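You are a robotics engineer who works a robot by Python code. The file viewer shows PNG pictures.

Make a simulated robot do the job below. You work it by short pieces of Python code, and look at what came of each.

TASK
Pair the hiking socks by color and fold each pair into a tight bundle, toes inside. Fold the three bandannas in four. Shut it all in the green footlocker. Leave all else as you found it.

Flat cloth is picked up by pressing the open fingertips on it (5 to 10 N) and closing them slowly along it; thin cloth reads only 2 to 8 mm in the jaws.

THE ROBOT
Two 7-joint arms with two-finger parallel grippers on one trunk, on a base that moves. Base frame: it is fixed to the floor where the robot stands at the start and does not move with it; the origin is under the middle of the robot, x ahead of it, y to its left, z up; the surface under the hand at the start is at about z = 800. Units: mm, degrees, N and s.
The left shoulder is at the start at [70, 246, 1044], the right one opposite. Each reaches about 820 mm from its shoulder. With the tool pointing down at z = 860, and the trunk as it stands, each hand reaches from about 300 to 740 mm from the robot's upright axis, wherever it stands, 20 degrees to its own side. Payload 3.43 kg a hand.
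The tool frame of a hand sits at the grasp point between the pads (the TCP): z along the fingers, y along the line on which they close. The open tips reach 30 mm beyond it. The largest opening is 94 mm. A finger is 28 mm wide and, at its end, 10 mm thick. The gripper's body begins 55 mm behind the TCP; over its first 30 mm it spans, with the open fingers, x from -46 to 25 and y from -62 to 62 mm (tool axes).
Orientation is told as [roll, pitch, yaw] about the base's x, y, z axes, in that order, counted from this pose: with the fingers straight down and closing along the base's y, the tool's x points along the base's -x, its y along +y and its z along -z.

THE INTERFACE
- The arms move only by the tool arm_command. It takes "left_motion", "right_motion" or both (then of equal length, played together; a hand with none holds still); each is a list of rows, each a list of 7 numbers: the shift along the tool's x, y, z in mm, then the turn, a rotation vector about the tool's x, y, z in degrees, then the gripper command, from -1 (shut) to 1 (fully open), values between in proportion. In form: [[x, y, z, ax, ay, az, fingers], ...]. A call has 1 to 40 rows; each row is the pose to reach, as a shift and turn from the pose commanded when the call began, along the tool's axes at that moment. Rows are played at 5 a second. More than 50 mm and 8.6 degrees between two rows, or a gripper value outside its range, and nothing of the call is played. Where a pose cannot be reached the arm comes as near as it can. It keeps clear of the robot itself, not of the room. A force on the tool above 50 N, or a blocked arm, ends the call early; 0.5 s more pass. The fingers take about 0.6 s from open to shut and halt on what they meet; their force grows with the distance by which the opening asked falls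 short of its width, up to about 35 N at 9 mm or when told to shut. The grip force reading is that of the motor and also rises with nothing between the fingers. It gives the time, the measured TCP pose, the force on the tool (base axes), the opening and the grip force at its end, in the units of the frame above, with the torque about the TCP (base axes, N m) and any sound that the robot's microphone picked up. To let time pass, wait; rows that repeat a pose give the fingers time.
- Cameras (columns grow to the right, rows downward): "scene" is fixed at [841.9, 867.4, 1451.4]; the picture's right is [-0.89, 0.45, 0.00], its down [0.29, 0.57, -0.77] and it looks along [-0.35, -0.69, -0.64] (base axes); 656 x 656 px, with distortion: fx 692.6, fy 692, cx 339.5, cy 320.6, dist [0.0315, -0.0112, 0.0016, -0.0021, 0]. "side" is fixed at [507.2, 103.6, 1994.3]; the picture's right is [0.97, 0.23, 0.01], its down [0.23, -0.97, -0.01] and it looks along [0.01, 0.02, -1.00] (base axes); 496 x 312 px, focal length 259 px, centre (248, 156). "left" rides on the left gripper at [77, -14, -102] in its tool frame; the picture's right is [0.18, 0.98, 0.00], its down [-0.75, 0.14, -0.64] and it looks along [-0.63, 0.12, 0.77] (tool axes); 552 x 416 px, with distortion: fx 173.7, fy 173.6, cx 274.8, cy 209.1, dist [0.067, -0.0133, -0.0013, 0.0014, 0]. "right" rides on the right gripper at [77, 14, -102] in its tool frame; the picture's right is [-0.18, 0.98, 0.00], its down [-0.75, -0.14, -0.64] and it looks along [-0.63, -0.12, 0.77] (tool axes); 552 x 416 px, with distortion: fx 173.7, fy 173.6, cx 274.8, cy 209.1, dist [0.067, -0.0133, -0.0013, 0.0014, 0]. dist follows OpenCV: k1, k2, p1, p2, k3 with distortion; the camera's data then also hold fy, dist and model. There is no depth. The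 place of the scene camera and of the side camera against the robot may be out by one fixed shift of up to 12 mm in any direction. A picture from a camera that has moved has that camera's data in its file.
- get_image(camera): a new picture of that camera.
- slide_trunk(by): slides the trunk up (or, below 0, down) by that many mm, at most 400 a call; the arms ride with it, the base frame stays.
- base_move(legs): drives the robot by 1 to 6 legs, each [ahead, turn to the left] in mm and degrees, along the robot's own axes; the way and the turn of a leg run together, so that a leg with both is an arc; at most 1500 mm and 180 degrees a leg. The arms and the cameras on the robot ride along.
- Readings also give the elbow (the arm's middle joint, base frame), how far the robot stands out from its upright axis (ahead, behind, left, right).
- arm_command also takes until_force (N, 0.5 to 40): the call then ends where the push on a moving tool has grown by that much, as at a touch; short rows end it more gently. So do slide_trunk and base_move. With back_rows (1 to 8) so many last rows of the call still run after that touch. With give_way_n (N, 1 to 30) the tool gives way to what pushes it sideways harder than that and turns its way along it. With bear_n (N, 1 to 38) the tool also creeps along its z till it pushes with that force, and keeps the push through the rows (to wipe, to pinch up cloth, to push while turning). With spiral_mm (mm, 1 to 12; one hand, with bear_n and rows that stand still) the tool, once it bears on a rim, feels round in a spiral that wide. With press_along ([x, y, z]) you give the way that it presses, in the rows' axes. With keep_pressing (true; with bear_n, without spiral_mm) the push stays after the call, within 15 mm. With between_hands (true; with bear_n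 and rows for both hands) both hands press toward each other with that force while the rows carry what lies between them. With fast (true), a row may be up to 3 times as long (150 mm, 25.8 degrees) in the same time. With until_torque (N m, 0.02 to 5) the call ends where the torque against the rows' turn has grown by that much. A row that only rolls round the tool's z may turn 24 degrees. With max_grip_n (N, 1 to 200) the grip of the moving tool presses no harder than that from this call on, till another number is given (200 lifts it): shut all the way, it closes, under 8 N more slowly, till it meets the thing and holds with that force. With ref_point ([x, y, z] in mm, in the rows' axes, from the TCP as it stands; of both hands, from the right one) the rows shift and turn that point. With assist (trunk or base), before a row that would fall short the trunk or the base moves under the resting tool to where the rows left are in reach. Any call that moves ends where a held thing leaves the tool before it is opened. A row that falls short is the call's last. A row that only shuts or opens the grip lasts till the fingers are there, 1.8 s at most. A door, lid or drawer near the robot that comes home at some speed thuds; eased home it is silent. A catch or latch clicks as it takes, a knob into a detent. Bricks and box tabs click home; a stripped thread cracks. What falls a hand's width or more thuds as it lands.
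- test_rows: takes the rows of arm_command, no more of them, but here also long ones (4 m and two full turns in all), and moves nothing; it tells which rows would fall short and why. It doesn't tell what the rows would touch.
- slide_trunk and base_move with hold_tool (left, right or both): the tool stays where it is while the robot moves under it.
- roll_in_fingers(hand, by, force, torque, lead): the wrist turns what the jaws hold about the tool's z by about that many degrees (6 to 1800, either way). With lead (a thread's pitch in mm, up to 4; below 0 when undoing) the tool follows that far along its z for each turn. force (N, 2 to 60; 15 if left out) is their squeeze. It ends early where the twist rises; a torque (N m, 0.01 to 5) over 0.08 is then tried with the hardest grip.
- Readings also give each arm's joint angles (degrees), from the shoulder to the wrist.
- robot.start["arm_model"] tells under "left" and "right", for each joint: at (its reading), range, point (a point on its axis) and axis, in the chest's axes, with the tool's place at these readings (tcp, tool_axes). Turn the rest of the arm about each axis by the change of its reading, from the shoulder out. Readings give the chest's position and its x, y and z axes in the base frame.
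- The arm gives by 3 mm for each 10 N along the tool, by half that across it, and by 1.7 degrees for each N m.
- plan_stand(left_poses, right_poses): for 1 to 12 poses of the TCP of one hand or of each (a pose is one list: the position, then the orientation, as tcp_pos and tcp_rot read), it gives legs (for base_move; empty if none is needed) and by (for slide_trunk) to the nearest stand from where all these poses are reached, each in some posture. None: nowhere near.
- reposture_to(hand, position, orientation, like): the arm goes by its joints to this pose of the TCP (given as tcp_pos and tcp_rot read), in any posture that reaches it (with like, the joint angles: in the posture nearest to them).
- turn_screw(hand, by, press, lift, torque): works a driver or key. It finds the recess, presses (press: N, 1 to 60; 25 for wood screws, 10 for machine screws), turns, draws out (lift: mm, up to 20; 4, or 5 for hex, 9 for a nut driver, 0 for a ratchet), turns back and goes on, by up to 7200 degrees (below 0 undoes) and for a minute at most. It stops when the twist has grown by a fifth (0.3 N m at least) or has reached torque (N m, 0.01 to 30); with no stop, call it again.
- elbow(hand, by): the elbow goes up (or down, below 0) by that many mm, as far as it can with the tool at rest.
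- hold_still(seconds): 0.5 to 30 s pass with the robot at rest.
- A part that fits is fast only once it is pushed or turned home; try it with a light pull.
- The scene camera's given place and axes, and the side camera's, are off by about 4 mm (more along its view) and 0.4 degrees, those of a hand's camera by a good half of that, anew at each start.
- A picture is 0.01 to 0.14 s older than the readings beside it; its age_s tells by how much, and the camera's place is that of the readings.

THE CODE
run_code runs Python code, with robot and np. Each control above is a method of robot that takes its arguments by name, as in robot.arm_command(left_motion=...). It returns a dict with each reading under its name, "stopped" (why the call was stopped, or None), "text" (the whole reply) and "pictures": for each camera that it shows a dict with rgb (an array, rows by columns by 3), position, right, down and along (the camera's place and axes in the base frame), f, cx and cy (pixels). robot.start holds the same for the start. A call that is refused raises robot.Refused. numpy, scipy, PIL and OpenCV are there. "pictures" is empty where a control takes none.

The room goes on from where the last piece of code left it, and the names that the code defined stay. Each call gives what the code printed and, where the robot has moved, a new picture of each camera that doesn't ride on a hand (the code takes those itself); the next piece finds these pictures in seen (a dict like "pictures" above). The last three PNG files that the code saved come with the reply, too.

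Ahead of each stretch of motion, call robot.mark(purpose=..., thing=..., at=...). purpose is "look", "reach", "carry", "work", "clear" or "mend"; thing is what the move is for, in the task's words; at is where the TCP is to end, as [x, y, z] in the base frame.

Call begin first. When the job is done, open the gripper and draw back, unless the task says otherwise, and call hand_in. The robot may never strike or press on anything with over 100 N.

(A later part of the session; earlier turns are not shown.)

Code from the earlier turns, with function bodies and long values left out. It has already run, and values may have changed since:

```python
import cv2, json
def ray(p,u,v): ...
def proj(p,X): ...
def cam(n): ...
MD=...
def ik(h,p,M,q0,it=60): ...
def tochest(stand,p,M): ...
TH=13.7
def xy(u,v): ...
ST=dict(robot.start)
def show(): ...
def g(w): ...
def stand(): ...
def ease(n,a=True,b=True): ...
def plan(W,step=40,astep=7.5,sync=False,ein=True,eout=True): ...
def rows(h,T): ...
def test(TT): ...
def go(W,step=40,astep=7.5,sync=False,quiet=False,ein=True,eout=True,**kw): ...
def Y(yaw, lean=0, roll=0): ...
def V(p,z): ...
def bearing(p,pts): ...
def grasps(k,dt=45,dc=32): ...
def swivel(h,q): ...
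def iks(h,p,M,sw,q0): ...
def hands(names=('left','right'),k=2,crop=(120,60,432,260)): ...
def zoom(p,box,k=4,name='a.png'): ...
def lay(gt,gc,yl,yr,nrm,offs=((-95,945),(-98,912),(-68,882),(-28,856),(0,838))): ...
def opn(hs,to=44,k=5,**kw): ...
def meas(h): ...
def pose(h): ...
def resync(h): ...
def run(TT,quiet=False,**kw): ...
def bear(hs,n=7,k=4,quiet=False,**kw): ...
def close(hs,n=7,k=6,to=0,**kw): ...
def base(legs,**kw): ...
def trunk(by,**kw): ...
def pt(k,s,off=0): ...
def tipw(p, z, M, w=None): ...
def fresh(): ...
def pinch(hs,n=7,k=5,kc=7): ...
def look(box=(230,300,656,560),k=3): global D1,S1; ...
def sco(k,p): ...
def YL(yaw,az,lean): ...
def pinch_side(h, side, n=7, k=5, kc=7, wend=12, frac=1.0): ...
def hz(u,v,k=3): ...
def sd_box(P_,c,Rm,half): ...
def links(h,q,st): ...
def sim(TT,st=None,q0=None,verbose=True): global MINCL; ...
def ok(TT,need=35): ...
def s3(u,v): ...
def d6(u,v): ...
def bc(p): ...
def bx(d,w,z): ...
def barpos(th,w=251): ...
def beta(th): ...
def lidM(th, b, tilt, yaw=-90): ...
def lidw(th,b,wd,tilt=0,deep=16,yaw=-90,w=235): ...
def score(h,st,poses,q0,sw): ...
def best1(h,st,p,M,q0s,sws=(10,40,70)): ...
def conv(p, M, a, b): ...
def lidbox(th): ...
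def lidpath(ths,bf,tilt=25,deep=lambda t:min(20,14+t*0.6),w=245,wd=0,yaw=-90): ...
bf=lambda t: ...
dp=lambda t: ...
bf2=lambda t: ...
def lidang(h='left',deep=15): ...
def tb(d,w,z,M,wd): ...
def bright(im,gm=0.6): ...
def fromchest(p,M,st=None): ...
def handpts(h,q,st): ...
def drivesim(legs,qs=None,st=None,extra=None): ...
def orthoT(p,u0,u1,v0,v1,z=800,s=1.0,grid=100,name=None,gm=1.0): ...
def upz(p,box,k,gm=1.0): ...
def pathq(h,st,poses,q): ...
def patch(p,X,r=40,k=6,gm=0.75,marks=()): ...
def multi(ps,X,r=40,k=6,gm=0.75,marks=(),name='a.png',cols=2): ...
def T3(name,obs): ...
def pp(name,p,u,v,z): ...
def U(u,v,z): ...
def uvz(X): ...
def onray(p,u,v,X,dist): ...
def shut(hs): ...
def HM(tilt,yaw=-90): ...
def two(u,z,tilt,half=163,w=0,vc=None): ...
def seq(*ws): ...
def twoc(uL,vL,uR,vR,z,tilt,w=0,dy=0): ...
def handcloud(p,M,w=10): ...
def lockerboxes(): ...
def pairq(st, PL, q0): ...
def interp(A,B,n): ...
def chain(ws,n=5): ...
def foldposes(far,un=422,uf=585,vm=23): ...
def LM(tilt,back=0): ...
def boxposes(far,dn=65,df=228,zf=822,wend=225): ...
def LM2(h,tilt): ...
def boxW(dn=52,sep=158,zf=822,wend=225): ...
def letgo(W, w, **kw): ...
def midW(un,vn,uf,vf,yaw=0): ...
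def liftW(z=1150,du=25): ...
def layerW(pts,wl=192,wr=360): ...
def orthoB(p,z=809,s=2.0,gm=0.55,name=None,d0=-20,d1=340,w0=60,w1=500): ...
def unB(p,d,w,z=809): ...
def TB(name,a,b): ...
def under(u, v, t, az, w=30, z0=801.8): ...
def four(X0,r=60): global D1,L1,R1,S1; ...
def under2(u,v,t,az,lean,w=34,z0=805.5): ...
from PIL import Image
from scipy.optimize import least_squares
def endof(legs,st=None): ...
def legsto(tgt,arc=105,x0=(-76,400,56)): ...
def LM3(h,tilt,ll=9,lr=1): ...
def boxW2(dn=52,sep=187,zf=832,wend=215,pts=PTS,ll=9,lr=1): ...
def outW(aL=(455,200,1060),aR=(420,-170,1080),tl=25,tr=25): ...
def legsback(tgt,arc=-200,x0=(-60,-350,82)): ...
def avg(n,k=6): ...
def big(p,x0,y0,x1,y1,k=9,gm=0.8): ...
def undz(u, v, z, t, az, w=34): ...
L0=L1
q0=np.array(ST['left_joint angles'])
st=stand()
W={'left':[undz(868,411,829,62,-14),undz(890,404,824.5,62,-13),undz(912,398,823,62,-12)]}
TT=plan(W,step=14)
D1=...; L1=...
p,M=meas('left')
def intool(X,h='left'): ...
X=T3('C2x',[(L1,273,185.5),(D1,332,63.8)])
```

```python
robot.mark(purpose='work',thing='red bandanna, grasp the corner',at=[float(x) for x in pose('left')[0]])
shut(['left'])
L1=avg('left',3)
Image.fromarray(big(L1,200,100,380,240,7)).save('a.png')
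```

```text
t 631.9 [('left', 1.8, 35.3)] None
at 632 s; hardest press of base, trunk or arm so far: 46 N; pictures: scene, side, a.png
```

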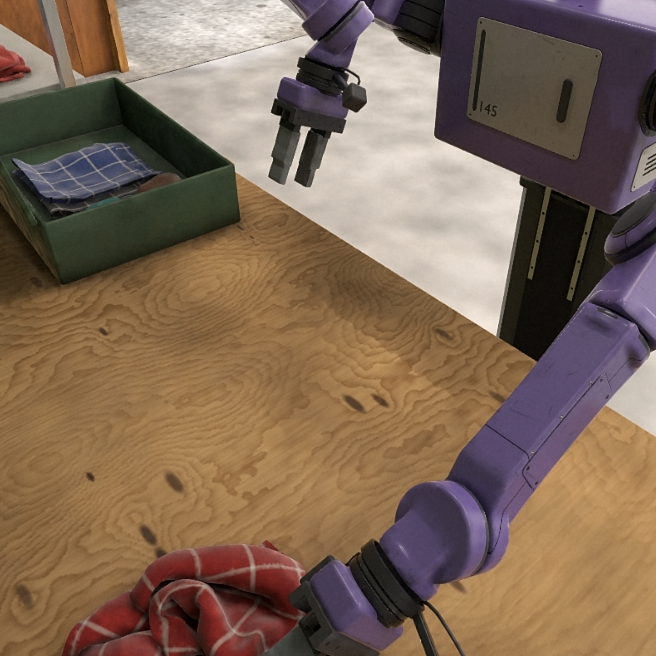

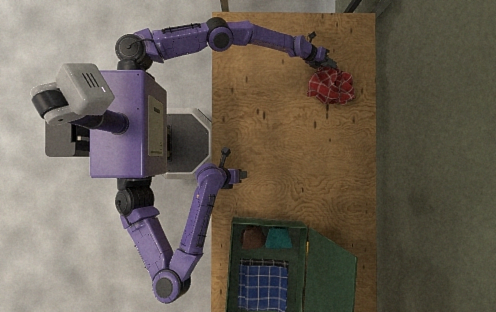

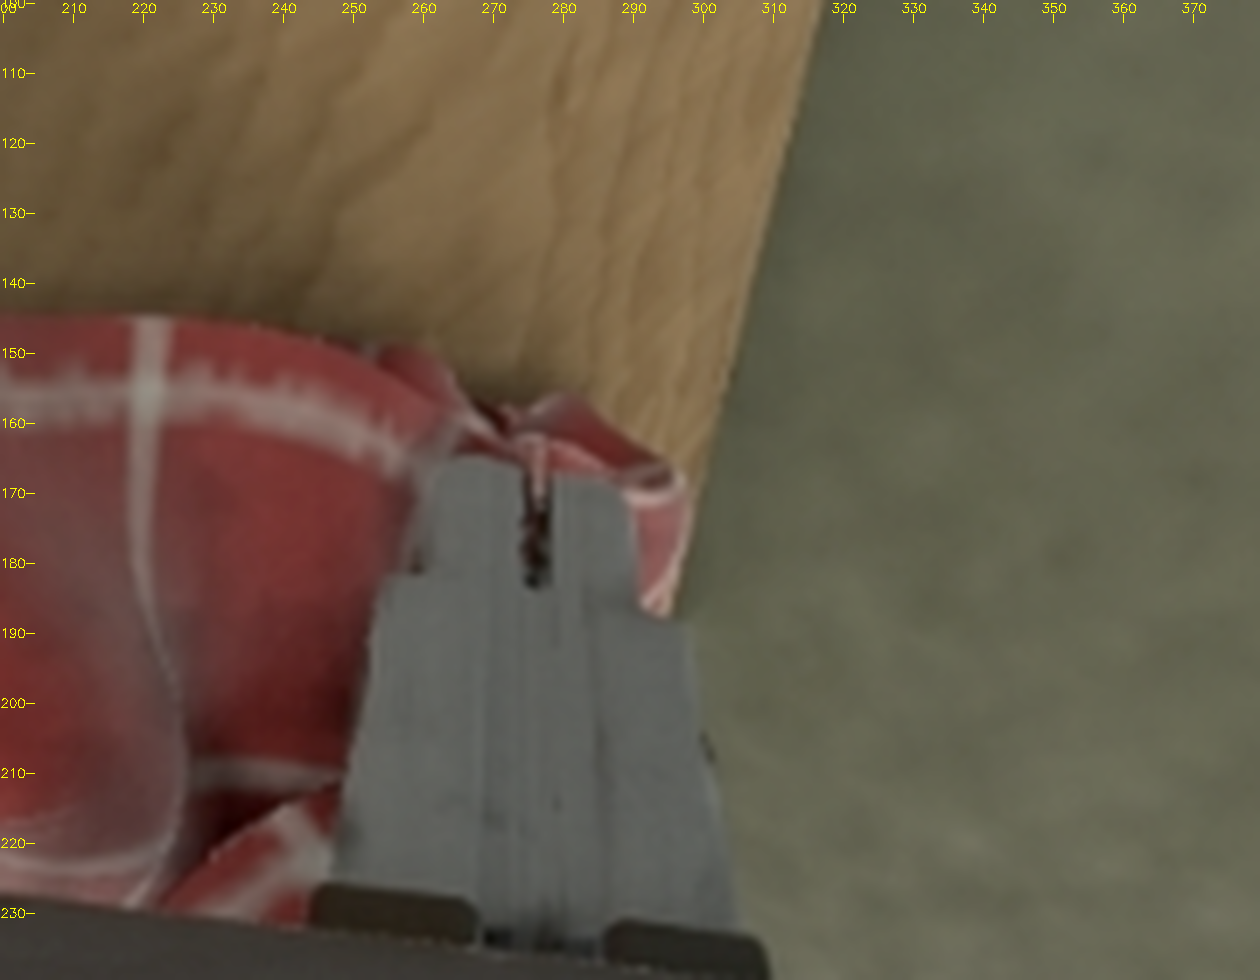

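```python
W={'left':[tipw(xy(850,360),1110,HM(60,-98),0),tipw(xy(710,240),1300,HM(55,-92),0),tipw(xy(590,130),1420,HM(52,-88),0)],
   'right':[tipw(xy(500,-110),1090,Y(TH-95,25),40),tipw(xy(505,-120),1070,Y(TH-100,55),40),tipw(xy(520,-110),1050,Y(TH-102,80),40)]}
robot.mark(purpose='carry',thing='red bandanna, lift by its corner',at=[float(x) for x in W['left'][-1][0]])
trunk(110);fresh()
TT=plan(W,step=40,sync=True)
q0={h:np.array(ST[h+'_joint angles']) for h in W}
print(pairq(stand(),{h:list(zip(T[0],T[1])) for h,T in TT.items()},q0)[:4],len(TT['left'][0]))
if ok(TT):
    run(TT)
    four(U(590,130,1000))
```

```text
t 634.0 stopped: None base [55.2, 101.1, 14.0] chest [56.7, 102.9, 1223.0]
  left [773.6, 601.8, 960.3] [62.0, -0.3, -88.3] F [0.7, 1.0, -0.9] w 1.8 gf 35.3 q [87.9, 19.7, 34.2, 32.4, -133.2, 12.8, -7.7] el [314.0, 505.0, 1189.0]
  right [492.9, 35.5, 1107.2] [25.0, 0.0, -76.1] F [0.4, 0.0, 0.1] w 38.9 gf 0.1 q [122.7, 60.9, 70.1, 139.7, 54.0, 94.2, -39.4] el [381.0, -317.0, 1304.0]
  > hardest press of base, trunk or arm so far: 46 N
  > stops so far: 1
(0.4, 4, 332, (118, 'right', 'front')) 19
left n 19 maxerr 0.3 qend [165.  19.  62.  93. -44. -83.   0.] qmin [  92.   19.   39.   42. -132.  -83.  -14.] qmax [165.  38.  62. 102. -44.   6.   0.] clear postL 115 elbow end [ 131.  448. 1492.]
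right n 19 maxerr 0.4 qend [  97.   88.   60.  115.  160.   56. -124.] qmin [  97.   63.   60.  115.   59.   55. -124.] qmax [122.  92.  75. 138. 160.  93. -42.] clear locker 119 elbow end [ 290. -390. 1213.]
TEST every row is in reach
t 638.7 stopped: None base [55.2, 101.2, 14.0] chest [56.1, 102.7, 1223.2]
  left [519.3, 258.0, 1438.3] [52.1, -1.2, -75.0] F [0.5, 1.0, -1.0] w 1.8 gf 34.8 q [156.5, 22.2, 72.0, 93.0, -49.5, -92.3, 6.3] el [160.0, 468.0, 1475.0]
  right [531.9, -13.4, 1055.2] [-1.5, 79.8, -89.6] F [0.5, 0.1, 0.8] w 38.9 gf 0.1 q [98.2, 87.7, 58.8, 114.8, 160.1, 56.4, -123.7] el [290.0, -390.0, 1213.0]
  > left joints allow a turn about the tool's z of: [210.0, -170.0]
  > right joints allow a turn about the tool's z of: [290.0, -40.0]
  > hardest press of base, trunk or arm so far: 46 N
  > stops so far: 1
at 639 s; hardest press of base, trunk or arm so far: 46 N; pictures: scene, side, a.png, z.png
```

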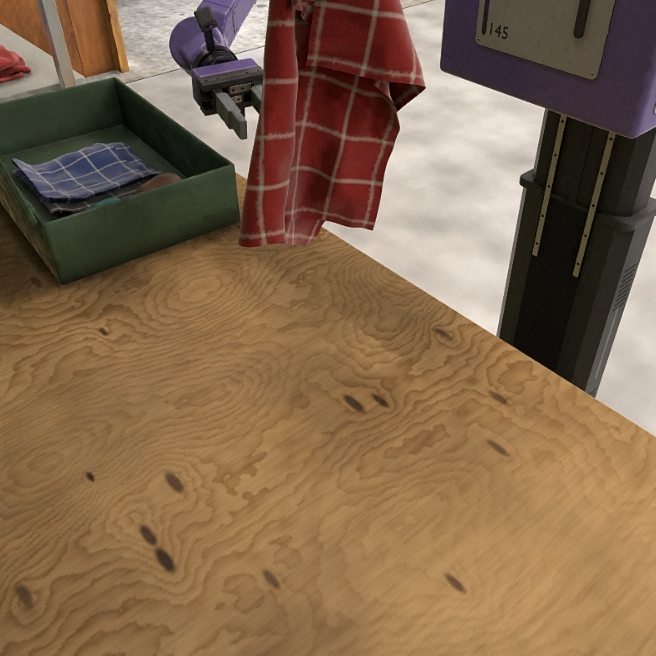

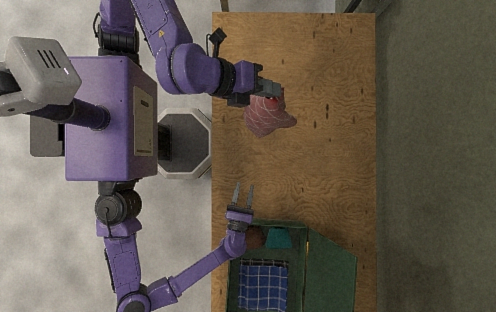

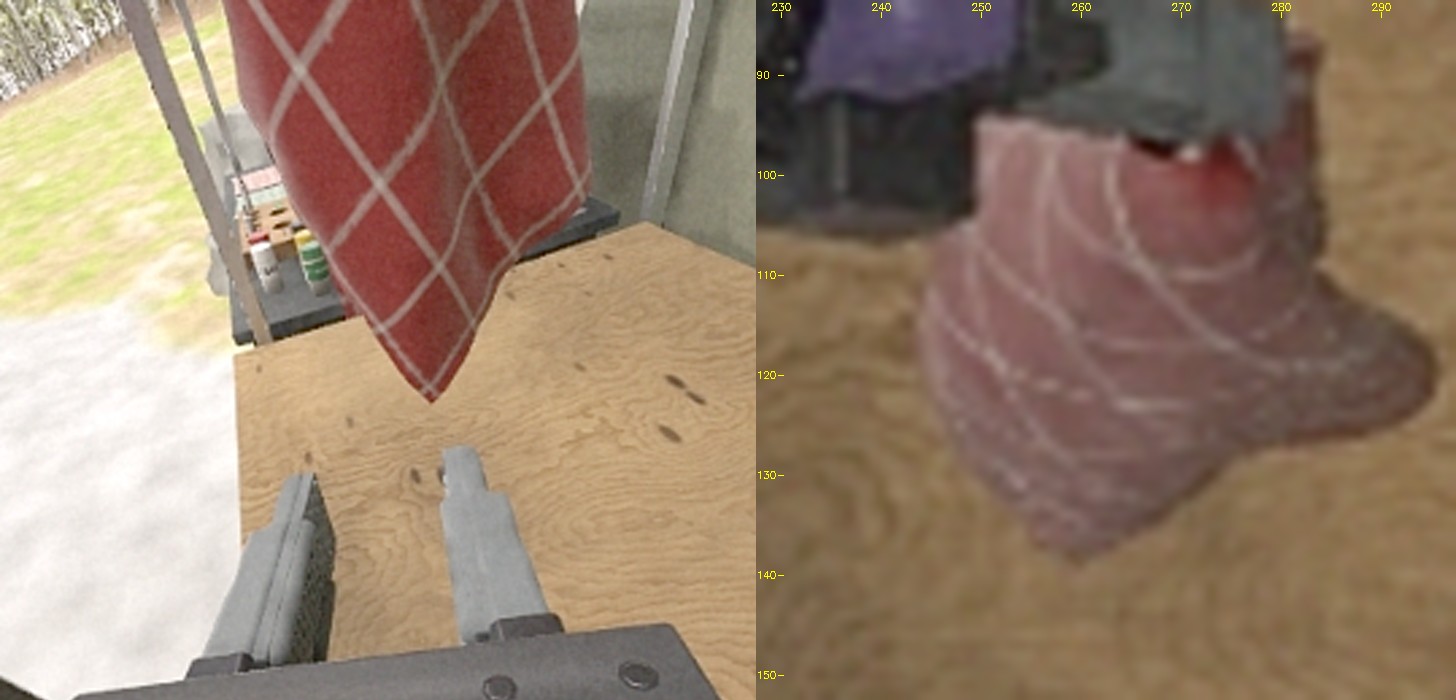

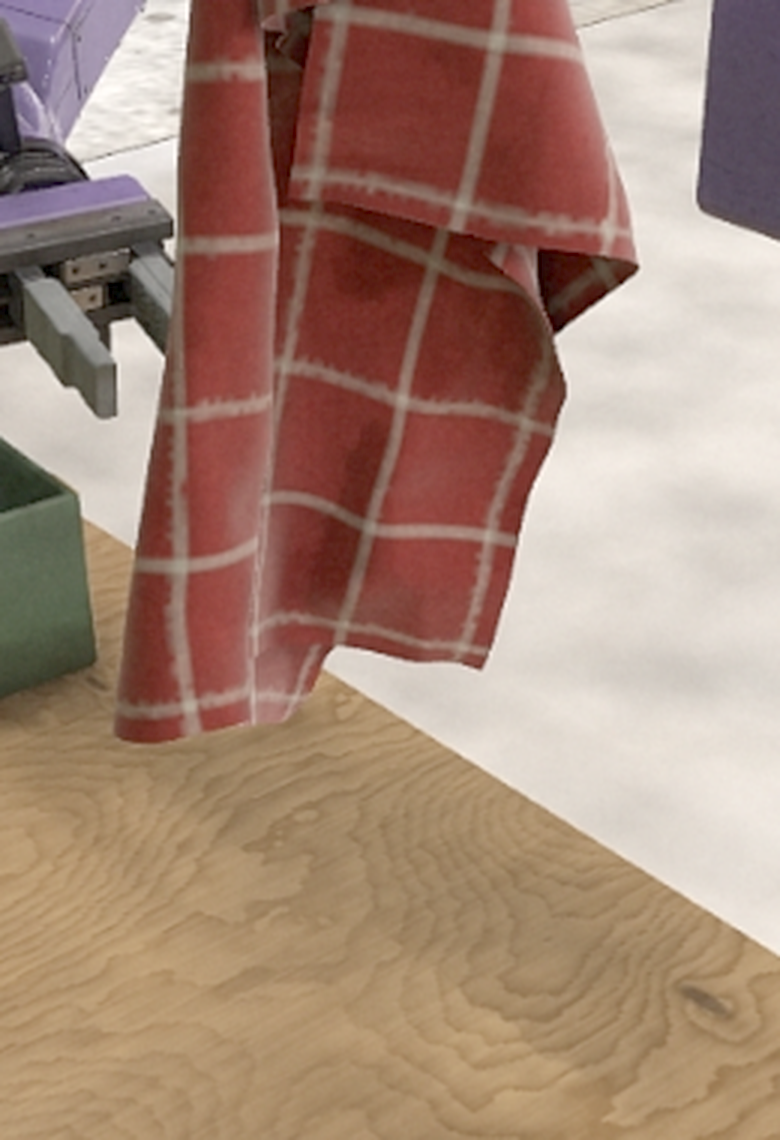

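```python
fresh()
L1=avg('left',3);R1=avg('right',3);S1=cam('scene');D1=avg('side',3)
Image.fromarray(np.hstack([cv2.resize(bright(x['rgb'],0.7),None,fx=1.8,fy=1.8,interpolation=cv2.INTER_CUBIC) for x in(L1,R1)])).save('h.png')
Image.fromarray(big(S1,220,0,440,260,5,0.7)).save('z.png')
Image.fromarray(big(R1,200,0,370,180,7,0.7)).save('a.png')
show()
```

```text
t 638.7 stopped: None base [55.2, 101.2, 14.0] chest [56.1, 102.7, 1223.2]
  left [519.3, 258.0, 1438.3] [52.1, -1.2, -75.0] F [0.5, 1.0, -1.0] w 1.8 gf 34.8 q [156.5, 22.2, 72.0, 93.0, -49.5, -92.3, 6.3] el [160.0, 468.0, 1475.0]
  right [531.9, -13.4, 1055.2] [-1.5, 79.8, -89.6] F [0.5, 0.1, 0.8] w 38.9 gf 0.1 q [98.2, 87.7, 58.8, 114.8, 160.1, 56.4, -123.7] el [290.0, -390.0, 1213.0]
  > left joints allow a turn about the tool's z of: [210.0, -170.0]
  > right joints allow a turn about the tool's z of: [290.0, -40.0]
  > hardest press of base, trunk or arm so far: 46 N
  > stops so far: 1
at 642 s; hardest press of base, trunk or arm so far: 46 N; pictures: h.png, z.png, a.png
```

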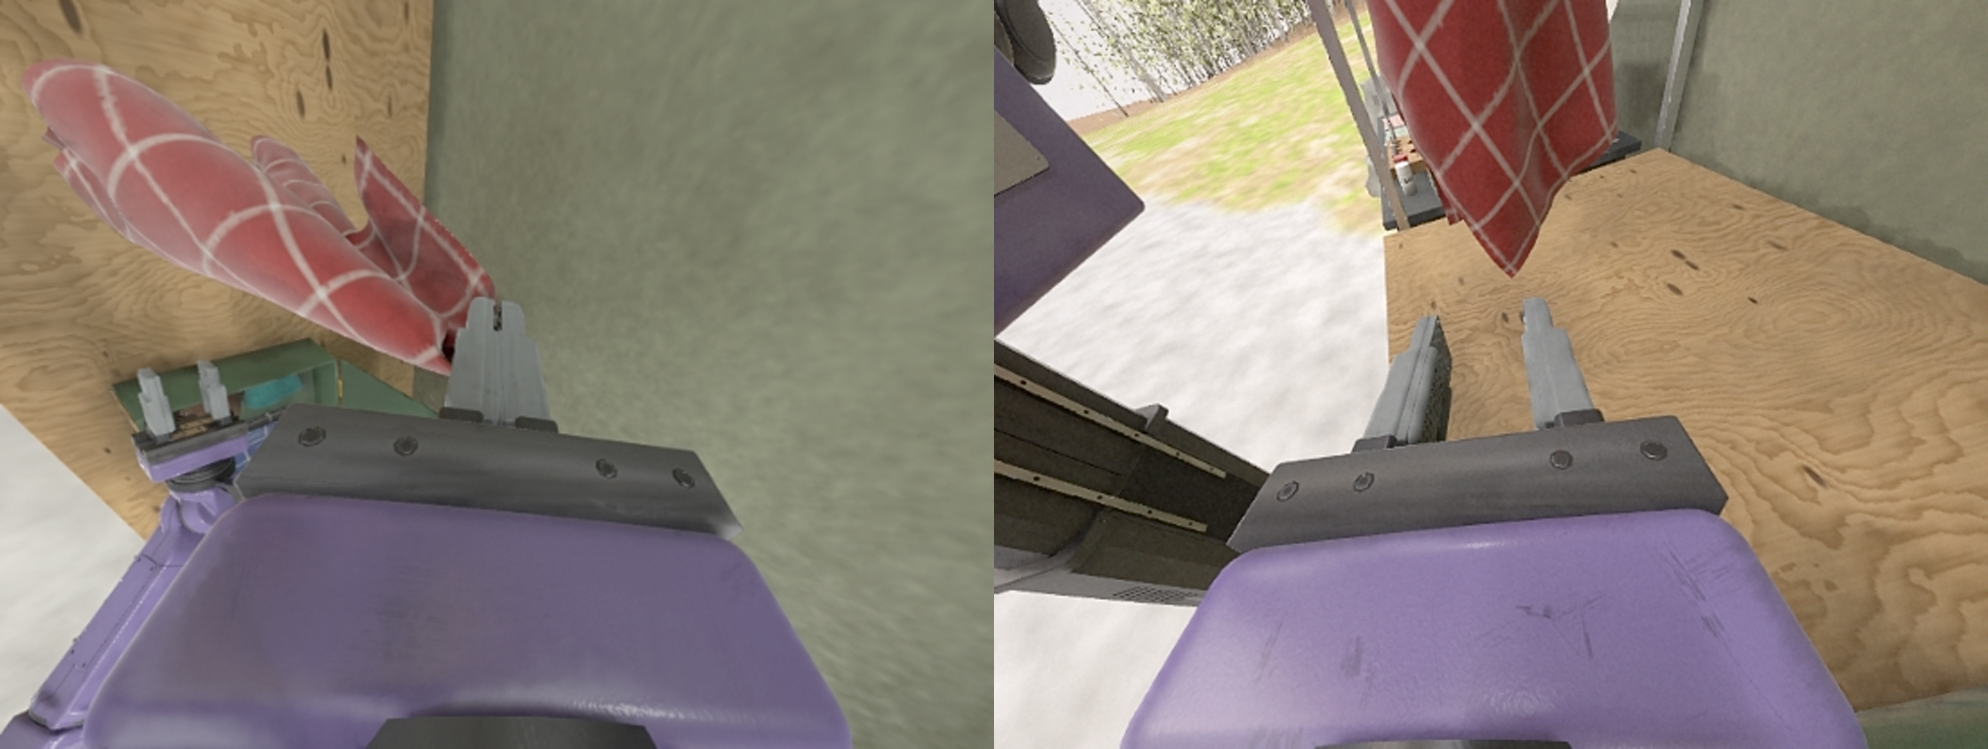

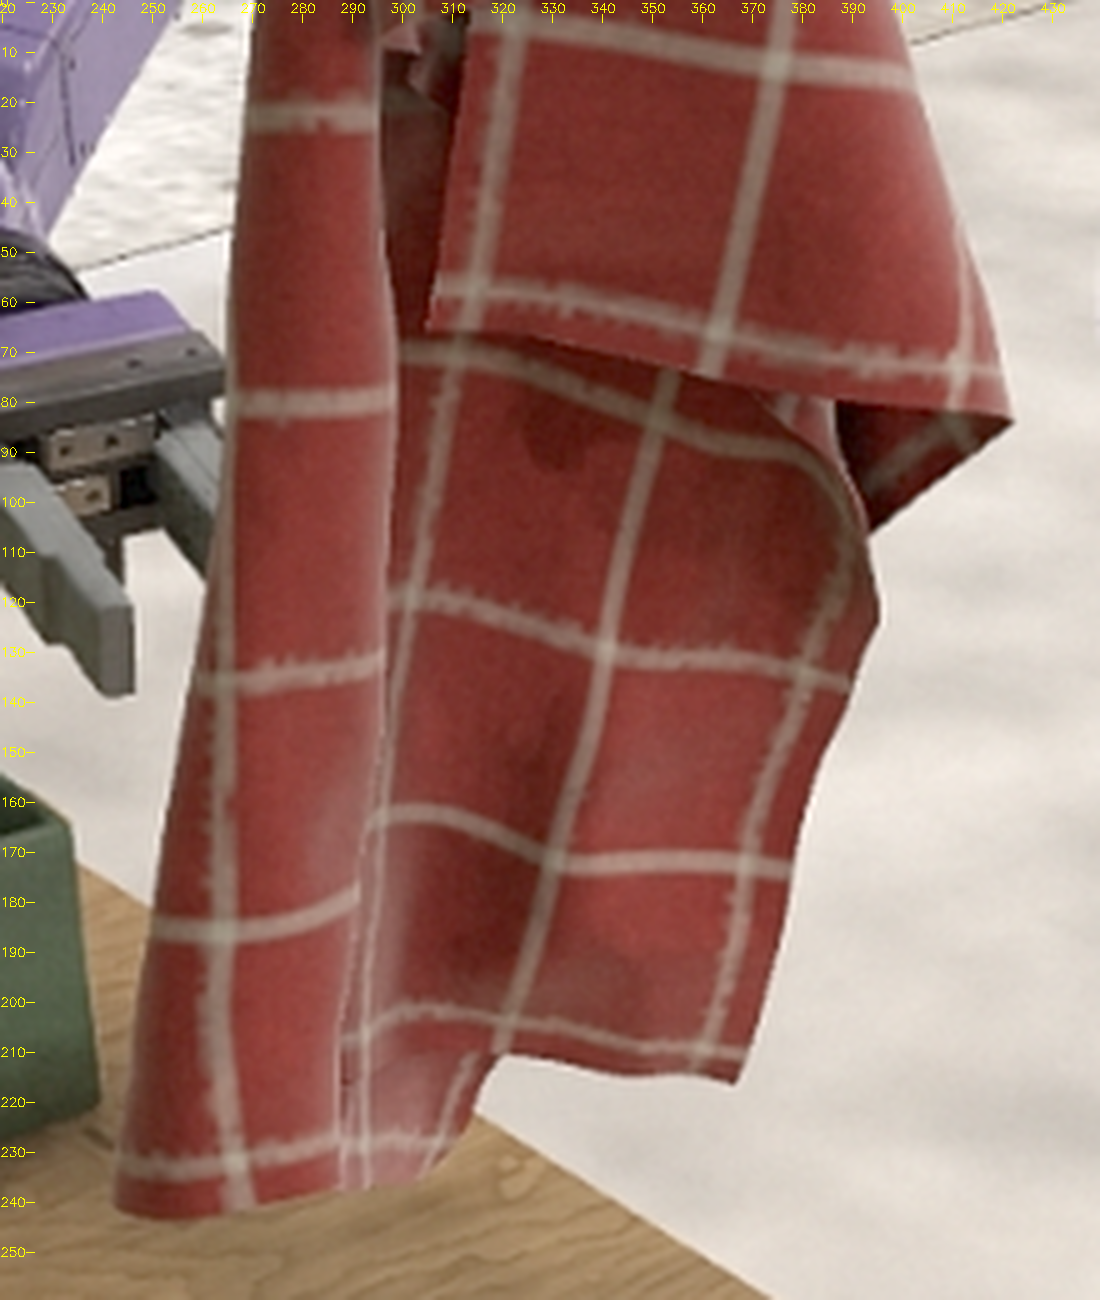

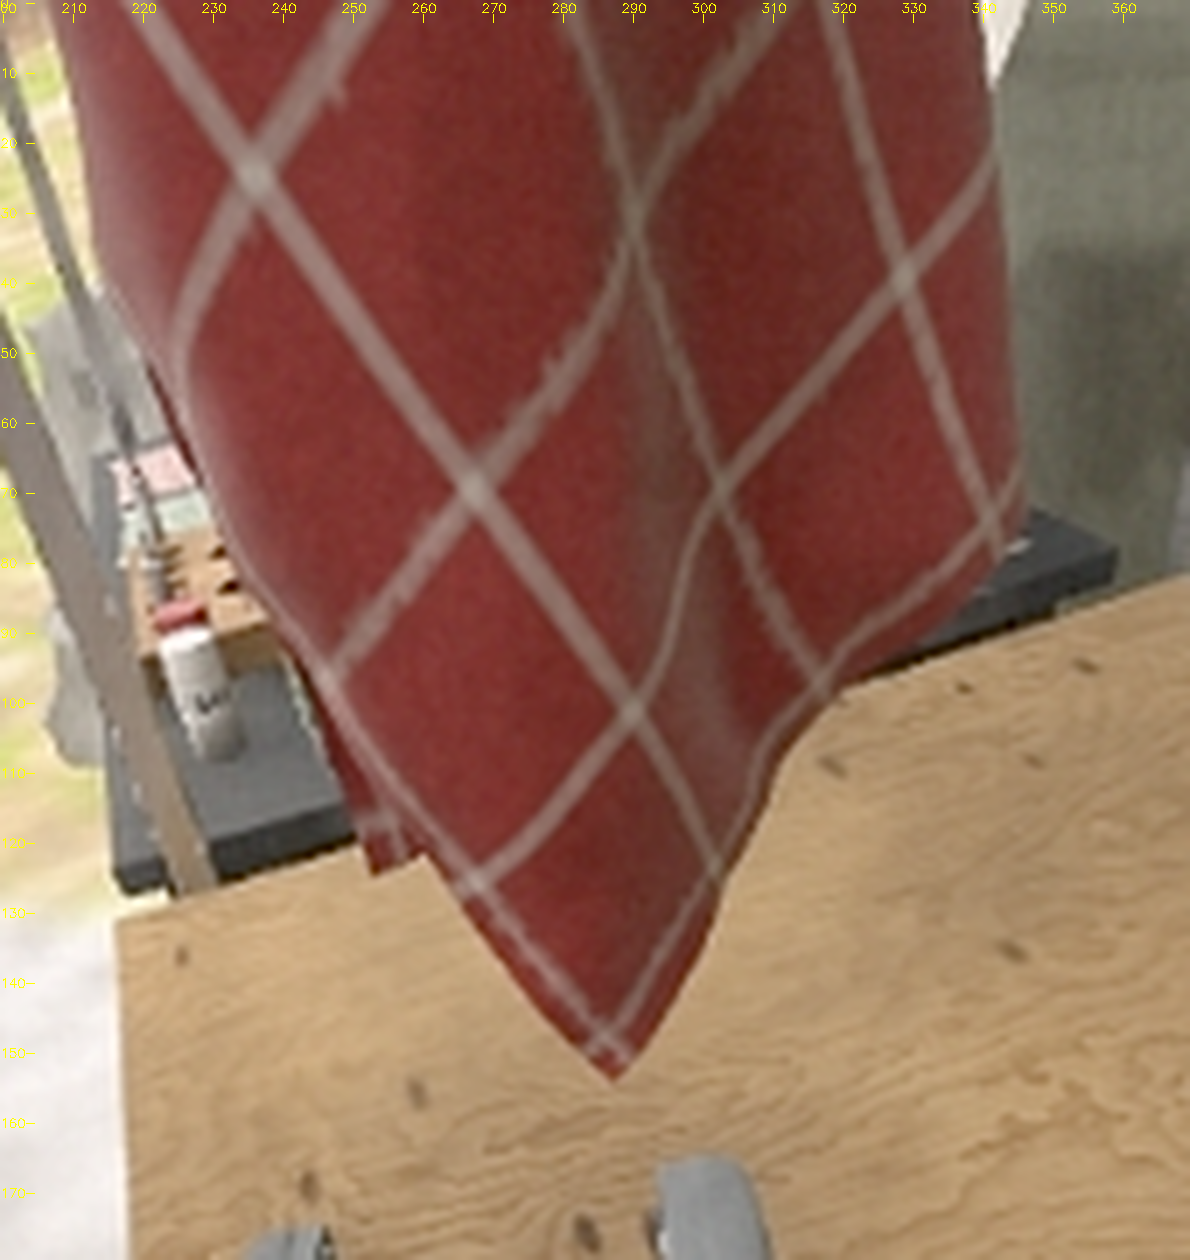

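```python
S2=cam('scene');print('still',np.abs(S2['rgb'].astype(int)-S1['rgb']).mean())
T3('a',[(R1,287,154),(S1,367,216.5)])
T3('b',[(R1,252.7,124.5),(S1,367,216.5)])
T3('a-x',[(R1,286,148),(S1,361,210)])
for px in((287,154),(252.7,124.5)):
    r=ray(R1,*px);r/=np.linalg.norm(r)
    print(px,[(tuple(uvz(R1['position']+d*r)),tuple(np.round(proj(S1,R1['position']+d*r))),tuple(np.round(proj(D1,R1['position']+d*r))),tuple(np.round(proj(L1,R1['position']+d*r)))) for d in(250,290,330,370,410)])
Image.fromarray(big(D1,230,75,305,150,13,0.7)).save('b.png')
Image.fromarray(big(L1,0,20,290,220,5,0.7)).save('a.png')
```

```text
still 1.4776492477196113
a uv [540.  75.] z 979.9 [37.6, 37.6]
b uv [526. 109.] z 1010.9 [1.0, 1.0]
a-x uv [543.  73.] z 991.0 [33.5, 33.5]
(287, 154) [((np.float64(554.0), np.float64(-19.0), np.float64(1016.0)), (np.float64(283.0), np.float64(181.0)), (np.float64(255.0), np.float64(158.0)), (np.float64(95.0), np.float64(155.0))), ((np.float64(561.0), np.float64(14.0), np.float64(994.0)), (np.float64(296.0), np.float64(207.0)), (np.float64(256.0), np.float64(149.0)), (np.float64(87.0), np.float64(134.0))), ((np.float64(568.0), np.float64(47.0), np.float64(973.0)), (np.float64(308.0), np.float64(234.0)), (np.float64(258.0), np.float64(141.0)), (np.float64(79.0), np.float64(111.0))), ((np.float64(574.0), np.float64(80.0), np.float64(951.0)), (np.float64(321.0), np.float64(262.0)), (np.float64(259.0), np.float64(133.0)), (np.float64(70.0), np.float64(87.0))), ((np.float64(581.0), np.float64(113.0), np.float64(929.0)), (np.float64(335.0), np.float64(290.0)), (np.float64(260.0), np.float64(126.0)), (np.float64(61.0), np.float64(62.0)))]
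(252.7, 124.5) [((np.float64(521.0), np.float64(5.0), np.float64(1055.0)), (np.float64(314.0), np.float64(151.0)), (np.float64(246.0), np.float64(151.0)), (np.float64(73.0), np.float64(154.0))), ((np.float64(522.0), np.float64(42.0), np.float64(1040.0)), (np.float64(333.0), np.float64(173.0)), (np.float64(246.0), np.float64(141.0)), (np.float64(58.0), np.float64(128.0))), ((np.float64(524.0), np.float64(79.0), np.float64(1024.0)), (np.float64(352.0), np.float64(196.0)), (np.float64(247.0), np.float64(131.0)), (np.float64(42.0), np.float64(99.0))), ((np.float64(525.0), np.float64(116.0), np.float64(1009.0)), (np.float64(372.0), np.float64(219.0)), (np.float64(247.0), np.float64(122.0)), (np.float64(24.0), np.float64(66.0))), ((np.float64(527.0), np.float64(153.0), np.float64(994.0)), (np.float64(392.0), np.float64(243.0)), (np.float64(247.0), np.float64(113.0)), (np.float64(6.0), np.float64(30.0)))]
at 642 s; hardest press of base, trunk or arm so far: 46 N; pictures: b.png, a.png
```

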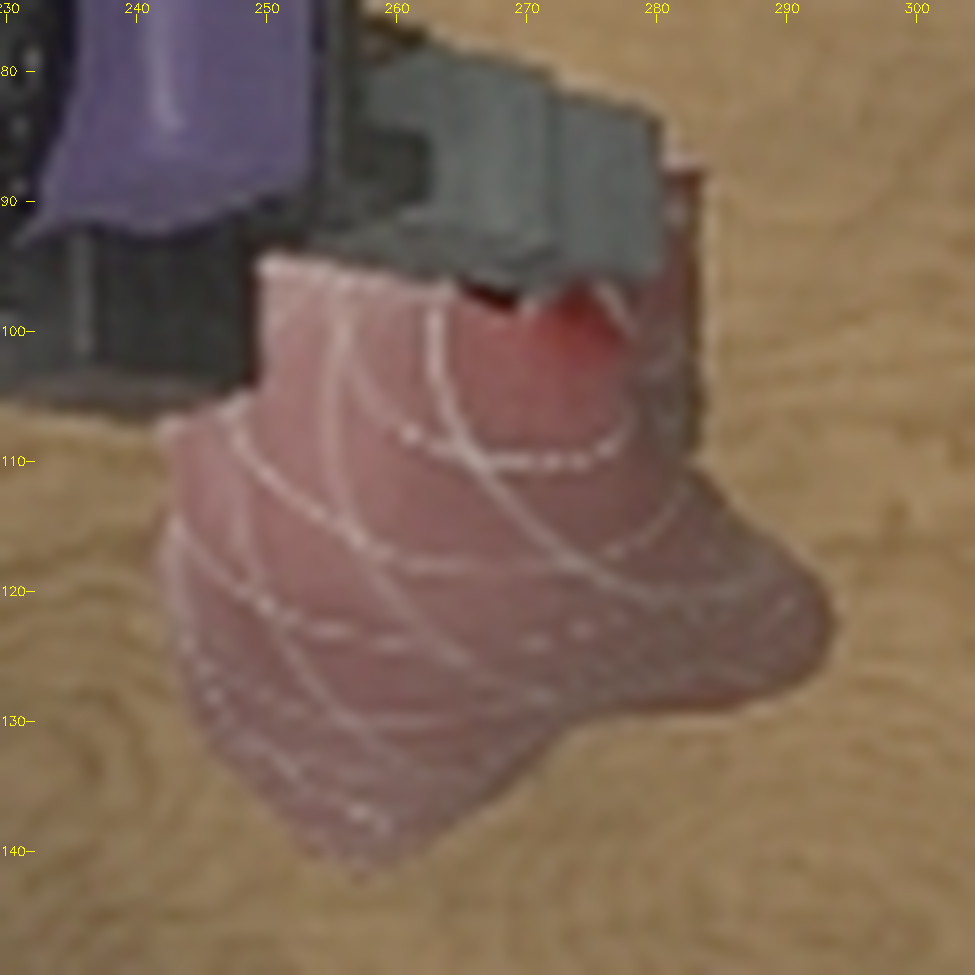

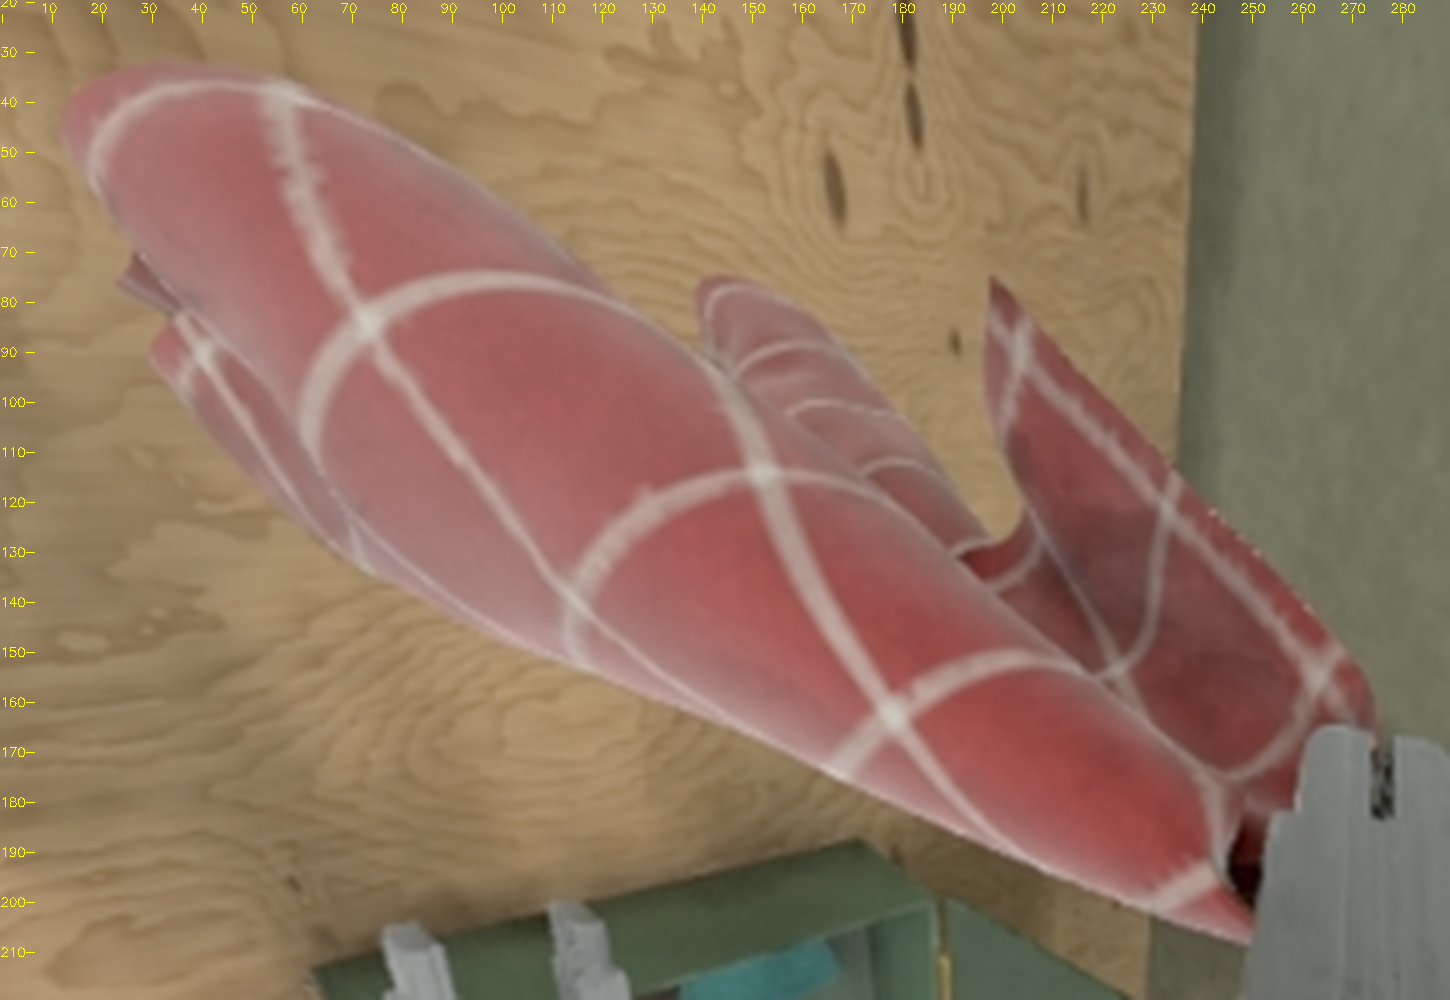

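```python
def flap(p,pts,X0,cell=46.3,wd=0.15):
    # pts: {(i,j):(px,py)}; depths from the cell size, the first point tied weakly to X0
    K=list(pts);Rr=np.array([ray(p,*pts[k])/np.linalg.norm(ray(p,*pts[k])) for k in K]);d0=np.linalg.norm(X0-p['position'])
    def f(d):
        P=p['position']+d[:,None]*Rr;r=[wd*(d[0]-d0)]
        for a in range(len(K)):
            for b in range(a):
                L=np.hypot(K[a][0]-K[b][0],K[a][1]-K[b][1])
                if L<1.5: r.append((np.linalg.norm(P[a]-P[b])-cell*L*0.99)/L)
        return r
    out=[]
    rng=np.random.default_rng(0)
    for t in range(40):
        s=least_squares(f,d0+rng.normal(0,25,len(K))-15*np.array([k[0]+k[1] for k in K]))
        if not any(np.abs(s.x-o[1]).max()<4 for o in out): out.append((s.cost,s.x))
    for c,d in sorted(out,key=lambda o:o[0])[:4]:
        print(round(c,2),{k:tuple(int(x) for x in uvz(p['position']+dd*r)) for k,dd,r in zip(K,d,Rr)})
XD=T3('D',[(R1,287,154),(D1,257,141.5)])
T3('D3',[(R1,287,154),(S1,304,235),(D1,257,141.5)])
T3('x01',[(R1,267.5,126),(S1,314,211)])
flap(R1,{(0,0):(286,148),(1,0):(302,124),(0,1):(267.5,126),(1,1):(290,101),(2,0):(317,97),(0,2):(246.5,96.5),(1,2):(267.5,69.5),(2,1):(302.5,69),(2,2):(290,30)},XD+np.array([0,0,12]))
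```

```text
D uv [566.  44.] z 974.2 [0.9, 0.9]
D3 uv [568.  44.] z 972.2 [1.9, 4.0, 2.7]
x01 uv [556.  61.] z 1015.7 [12.0, 12.0]
14.19 {(0, 0): (565, 34, 992), (1, 0): (601, 53, 1013), (0, 1): (543, 38, 1033), (1, 1): (582, 42, 1054), (2, 0): (634, 74, 1037), (0, 2): (525, 62, 1069), (1, 2): (558, 41, 1095), (2, 1): (611, 70, 1077), (2, 2): (594, 57, 1119)}
21.92 {(0, 0): (564, 30, 995), (1, 0): (600, 52, 1014), (0, 1): (542, 31, 1036), (1, 1): (582, 43, 1054), (2, 0): (634, 74, 1036), (0, 2): (524, 24, 1080), (1, 2): (559, 47, 1093), (2, 1): (612, 72, 1077), (2, 2): (595, 60, 1118)}
50.32 {(0, 0): (564, 28, 996), (1, 0): (588, 13, 1033), (0, 1): (545, 58, 1024), (1, 1): (585, 53, 1050), (2, 0): (600, -11, 1069), (0, 2): (526, 69, 1067), (1, 2): (564, 80, 1086), (2, 1): (597, 30, 1088), (2, 2): (596, 64, 1118)}
215.96 {(0, 0): (564, 31, 994), (1, 0): (589, 18, 1030), (0, 1): (546, 61, 1023), (1, 1): (587, 61, 1048), (2, 0): (622, 44, 1048), (0, 2): (526, 73, 1066), (1, 2): (565, 84, 1086), (2, 1): (599, 35, 1086), (2, 2): (597, 69, 1117)}
at 642 s; hardest press of base, trunk or arm so far: 46 N; pictures: none, as the robot has not moved
```

```python
az=36
Mg=Y(TH+az-180,86)
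def gp(c,back,w=48,M=None):
    M=Mg if M is None else M
    return (c-back*M[:,2]-30*M[:,2],M,w)
cg=U(567,43,990)+12*Mg[:,2]
W={'right':[tipw(xy(505,-50),1020,Y(TH-125,83),46),gp(cg,58)]}
TT=plan(W,step=36)
sim(plan({'right':W['right']+[gp(cg,0)]},step=36))
if ok(TT):
    robot.mark(purpose='reach',thing='red bandanna, lowest corner',at=[float(x) for x in gp(cg,0)[0]])
    run(TT)
    R1=avg('right',2);S1=cam('scene');D1=avg('side',2)
    Image.fromarray(np.hstack([big(R1,190,60,370,230,5,0.7),big(S1,240,100,410,270,5,0.7)])).save('a.png')
```

```text
right n 11 maxerr 116.7 qend [ 16.  50. 124. 125. 146. -30. -90.] qmin [  -5.   50.  114.  118.  103.  -31. -123.] qmax [ 42.  90. 144. 137. 161.  52. -43.] clear locker 109 elbow end [ 303. -301. 1029.]
right n 8 maxerr 3.0 qend [ 165.  135.  -30.  135.  155.  -17. -118.] qmin [  68.   90.  -30.  118.  155.  -17. -122.] qmax [ 165.  135.   88.  136.  161.   51. -115.] clear locker 104 elbow end [ 201. -317. 1010.]
TEST every row is in reach
t 644.6 stopped: None base [55.2, 101.2, 14.0] chest [56.1, 102.7, 1224.0]
  left [519.4, 258.5, 1438.2] [52.1, -1.2, -75.0] F [0.3, 0.6, -1.5] w 1.8 gf 35.3 q [156.5, 22.3, 71.9, 93.2, -49.6, -92.2, 6.3] el [160.0, 469.0, 1476.0]
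  right [491.3, 119.5, 996.0] [0.9, 86.3, -129.7] F [-0.8, 0.0, 0.3] w 47.9 gf 0.1 q [166.9, 132.8, -31.8, 134.4, 149.0, -19.0, -110.2] el [210.0, -321.0, 1015.0]
  > right joints allow a turn about the tool's z of: [300.0, -70.0]
  > hardest press of base, trunk or arm so far: 46 N
  > stops so far: 1
at 645 s; hardest press of base, trunk or arm so far: 46 N; pictures: scene, side, a.png
```

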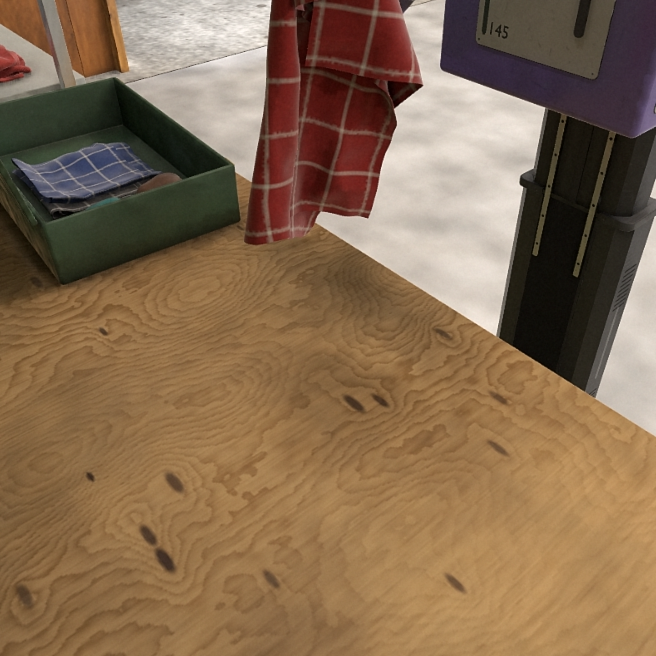

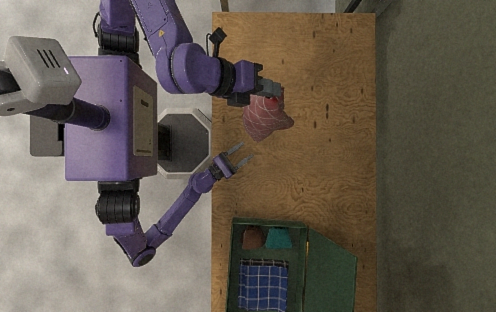

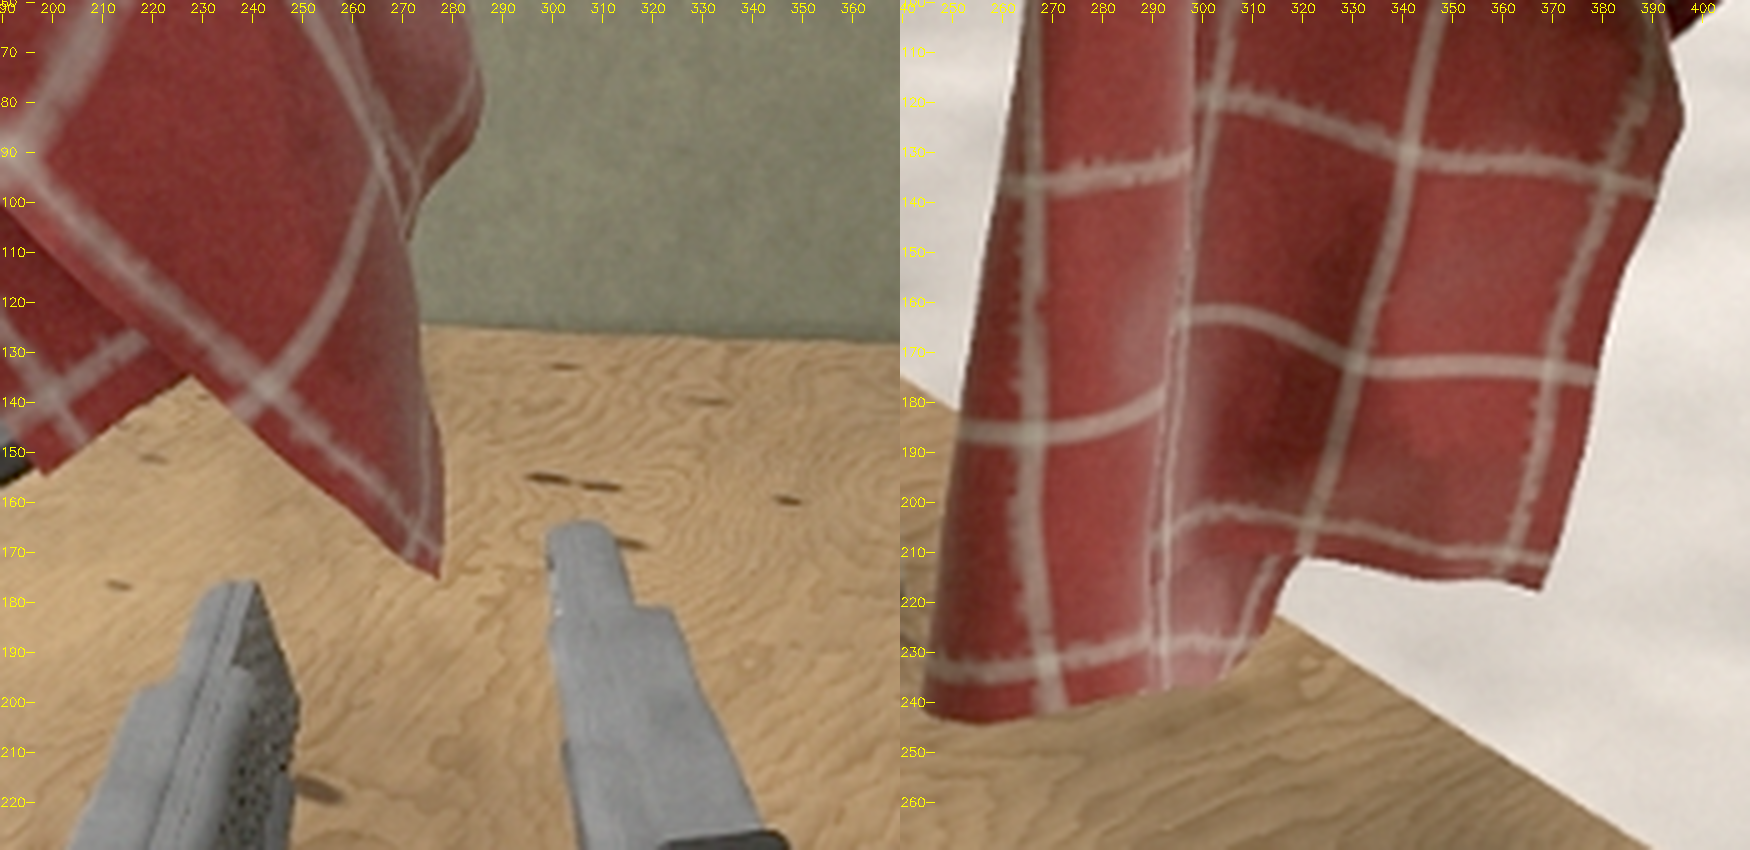

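```python
print(MD['right']['rg'].T)
XD=T3('D',[(R1,277.3,175.3),(D1,257.3,141.3)]);print(intool(XD,'right'))
cg=V(XD[:2],XD[2]+17)+12*Mg[:,2]
W={'right':[gp(cg,0)]}
TT=plan(W,step=24)
ok(TT)
W2={'right':[gp(cg,0,0),tipw(xy(575,20),1120,Y(TH-125,75),0),tipw(xy(575,-10),1280,Y(TH-105,58),0),tipw(xy(570,10),1385,Y(TH-97,48),0)]}
T2=plan(W2,step=38);ok(T2)
```

```text
[[ -66.  -23. -147.    2. -164. -164. -172.]
 [ 170.  147.  147.  144.  164.  164.  172.]]
D uv [567.  44.] z 974.0 [1.2, 1.2]
[-17.   -0.1  77.4]
right n 5 maxerr 51.2 qend [ 167.  144.  -30.  126.  161.  -13. -139.] qmin [ 167.  136.  -31.  126.  157.  -18. -139.] qmax [ 167.  144.  -30.  133.  161.  -13. -120.] clear table 117 elbow end [ 193. -280.  982.]
TEST right hand would fall short: row 3, 4, 5 (row 3: joint 1, 5 at its end (1 is at the shoulder); short by 16.0 mm and 0.0 degrees; another posture of the arm reaches the last pose; with assist the robot looks for a place from which the rows are in reach)
NOT RUN 117.46795470430425
right n 15 maxerr 72.2 qend [157.  35.  46.  84. 152.  84. -78.] qmin [ 115.   35.  -30.   84.  152.  -17. -138.] qmax [167. 144.  52. 138. 161.  84. -64.] clear table 121 elbow end [ 331. -237. 1446.]
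TEST right hand would fall short: row 2, 3, 4, 5, 6, 7, 8, 9, 10, 11, 12, 13, 14, 15 (row 2: joint 1, 5 at its end (1 is at the shoulder); short by 27.0 mm and 0.0 degrees; another posture of the arm reaches the last pose; with assist the robot looks for a place from which the rows are in reach)
NOT RUN 121.22423785783258
at 645 s; hardest press of base, trunk or arm so far: 46 N; pictures: scene, side
```

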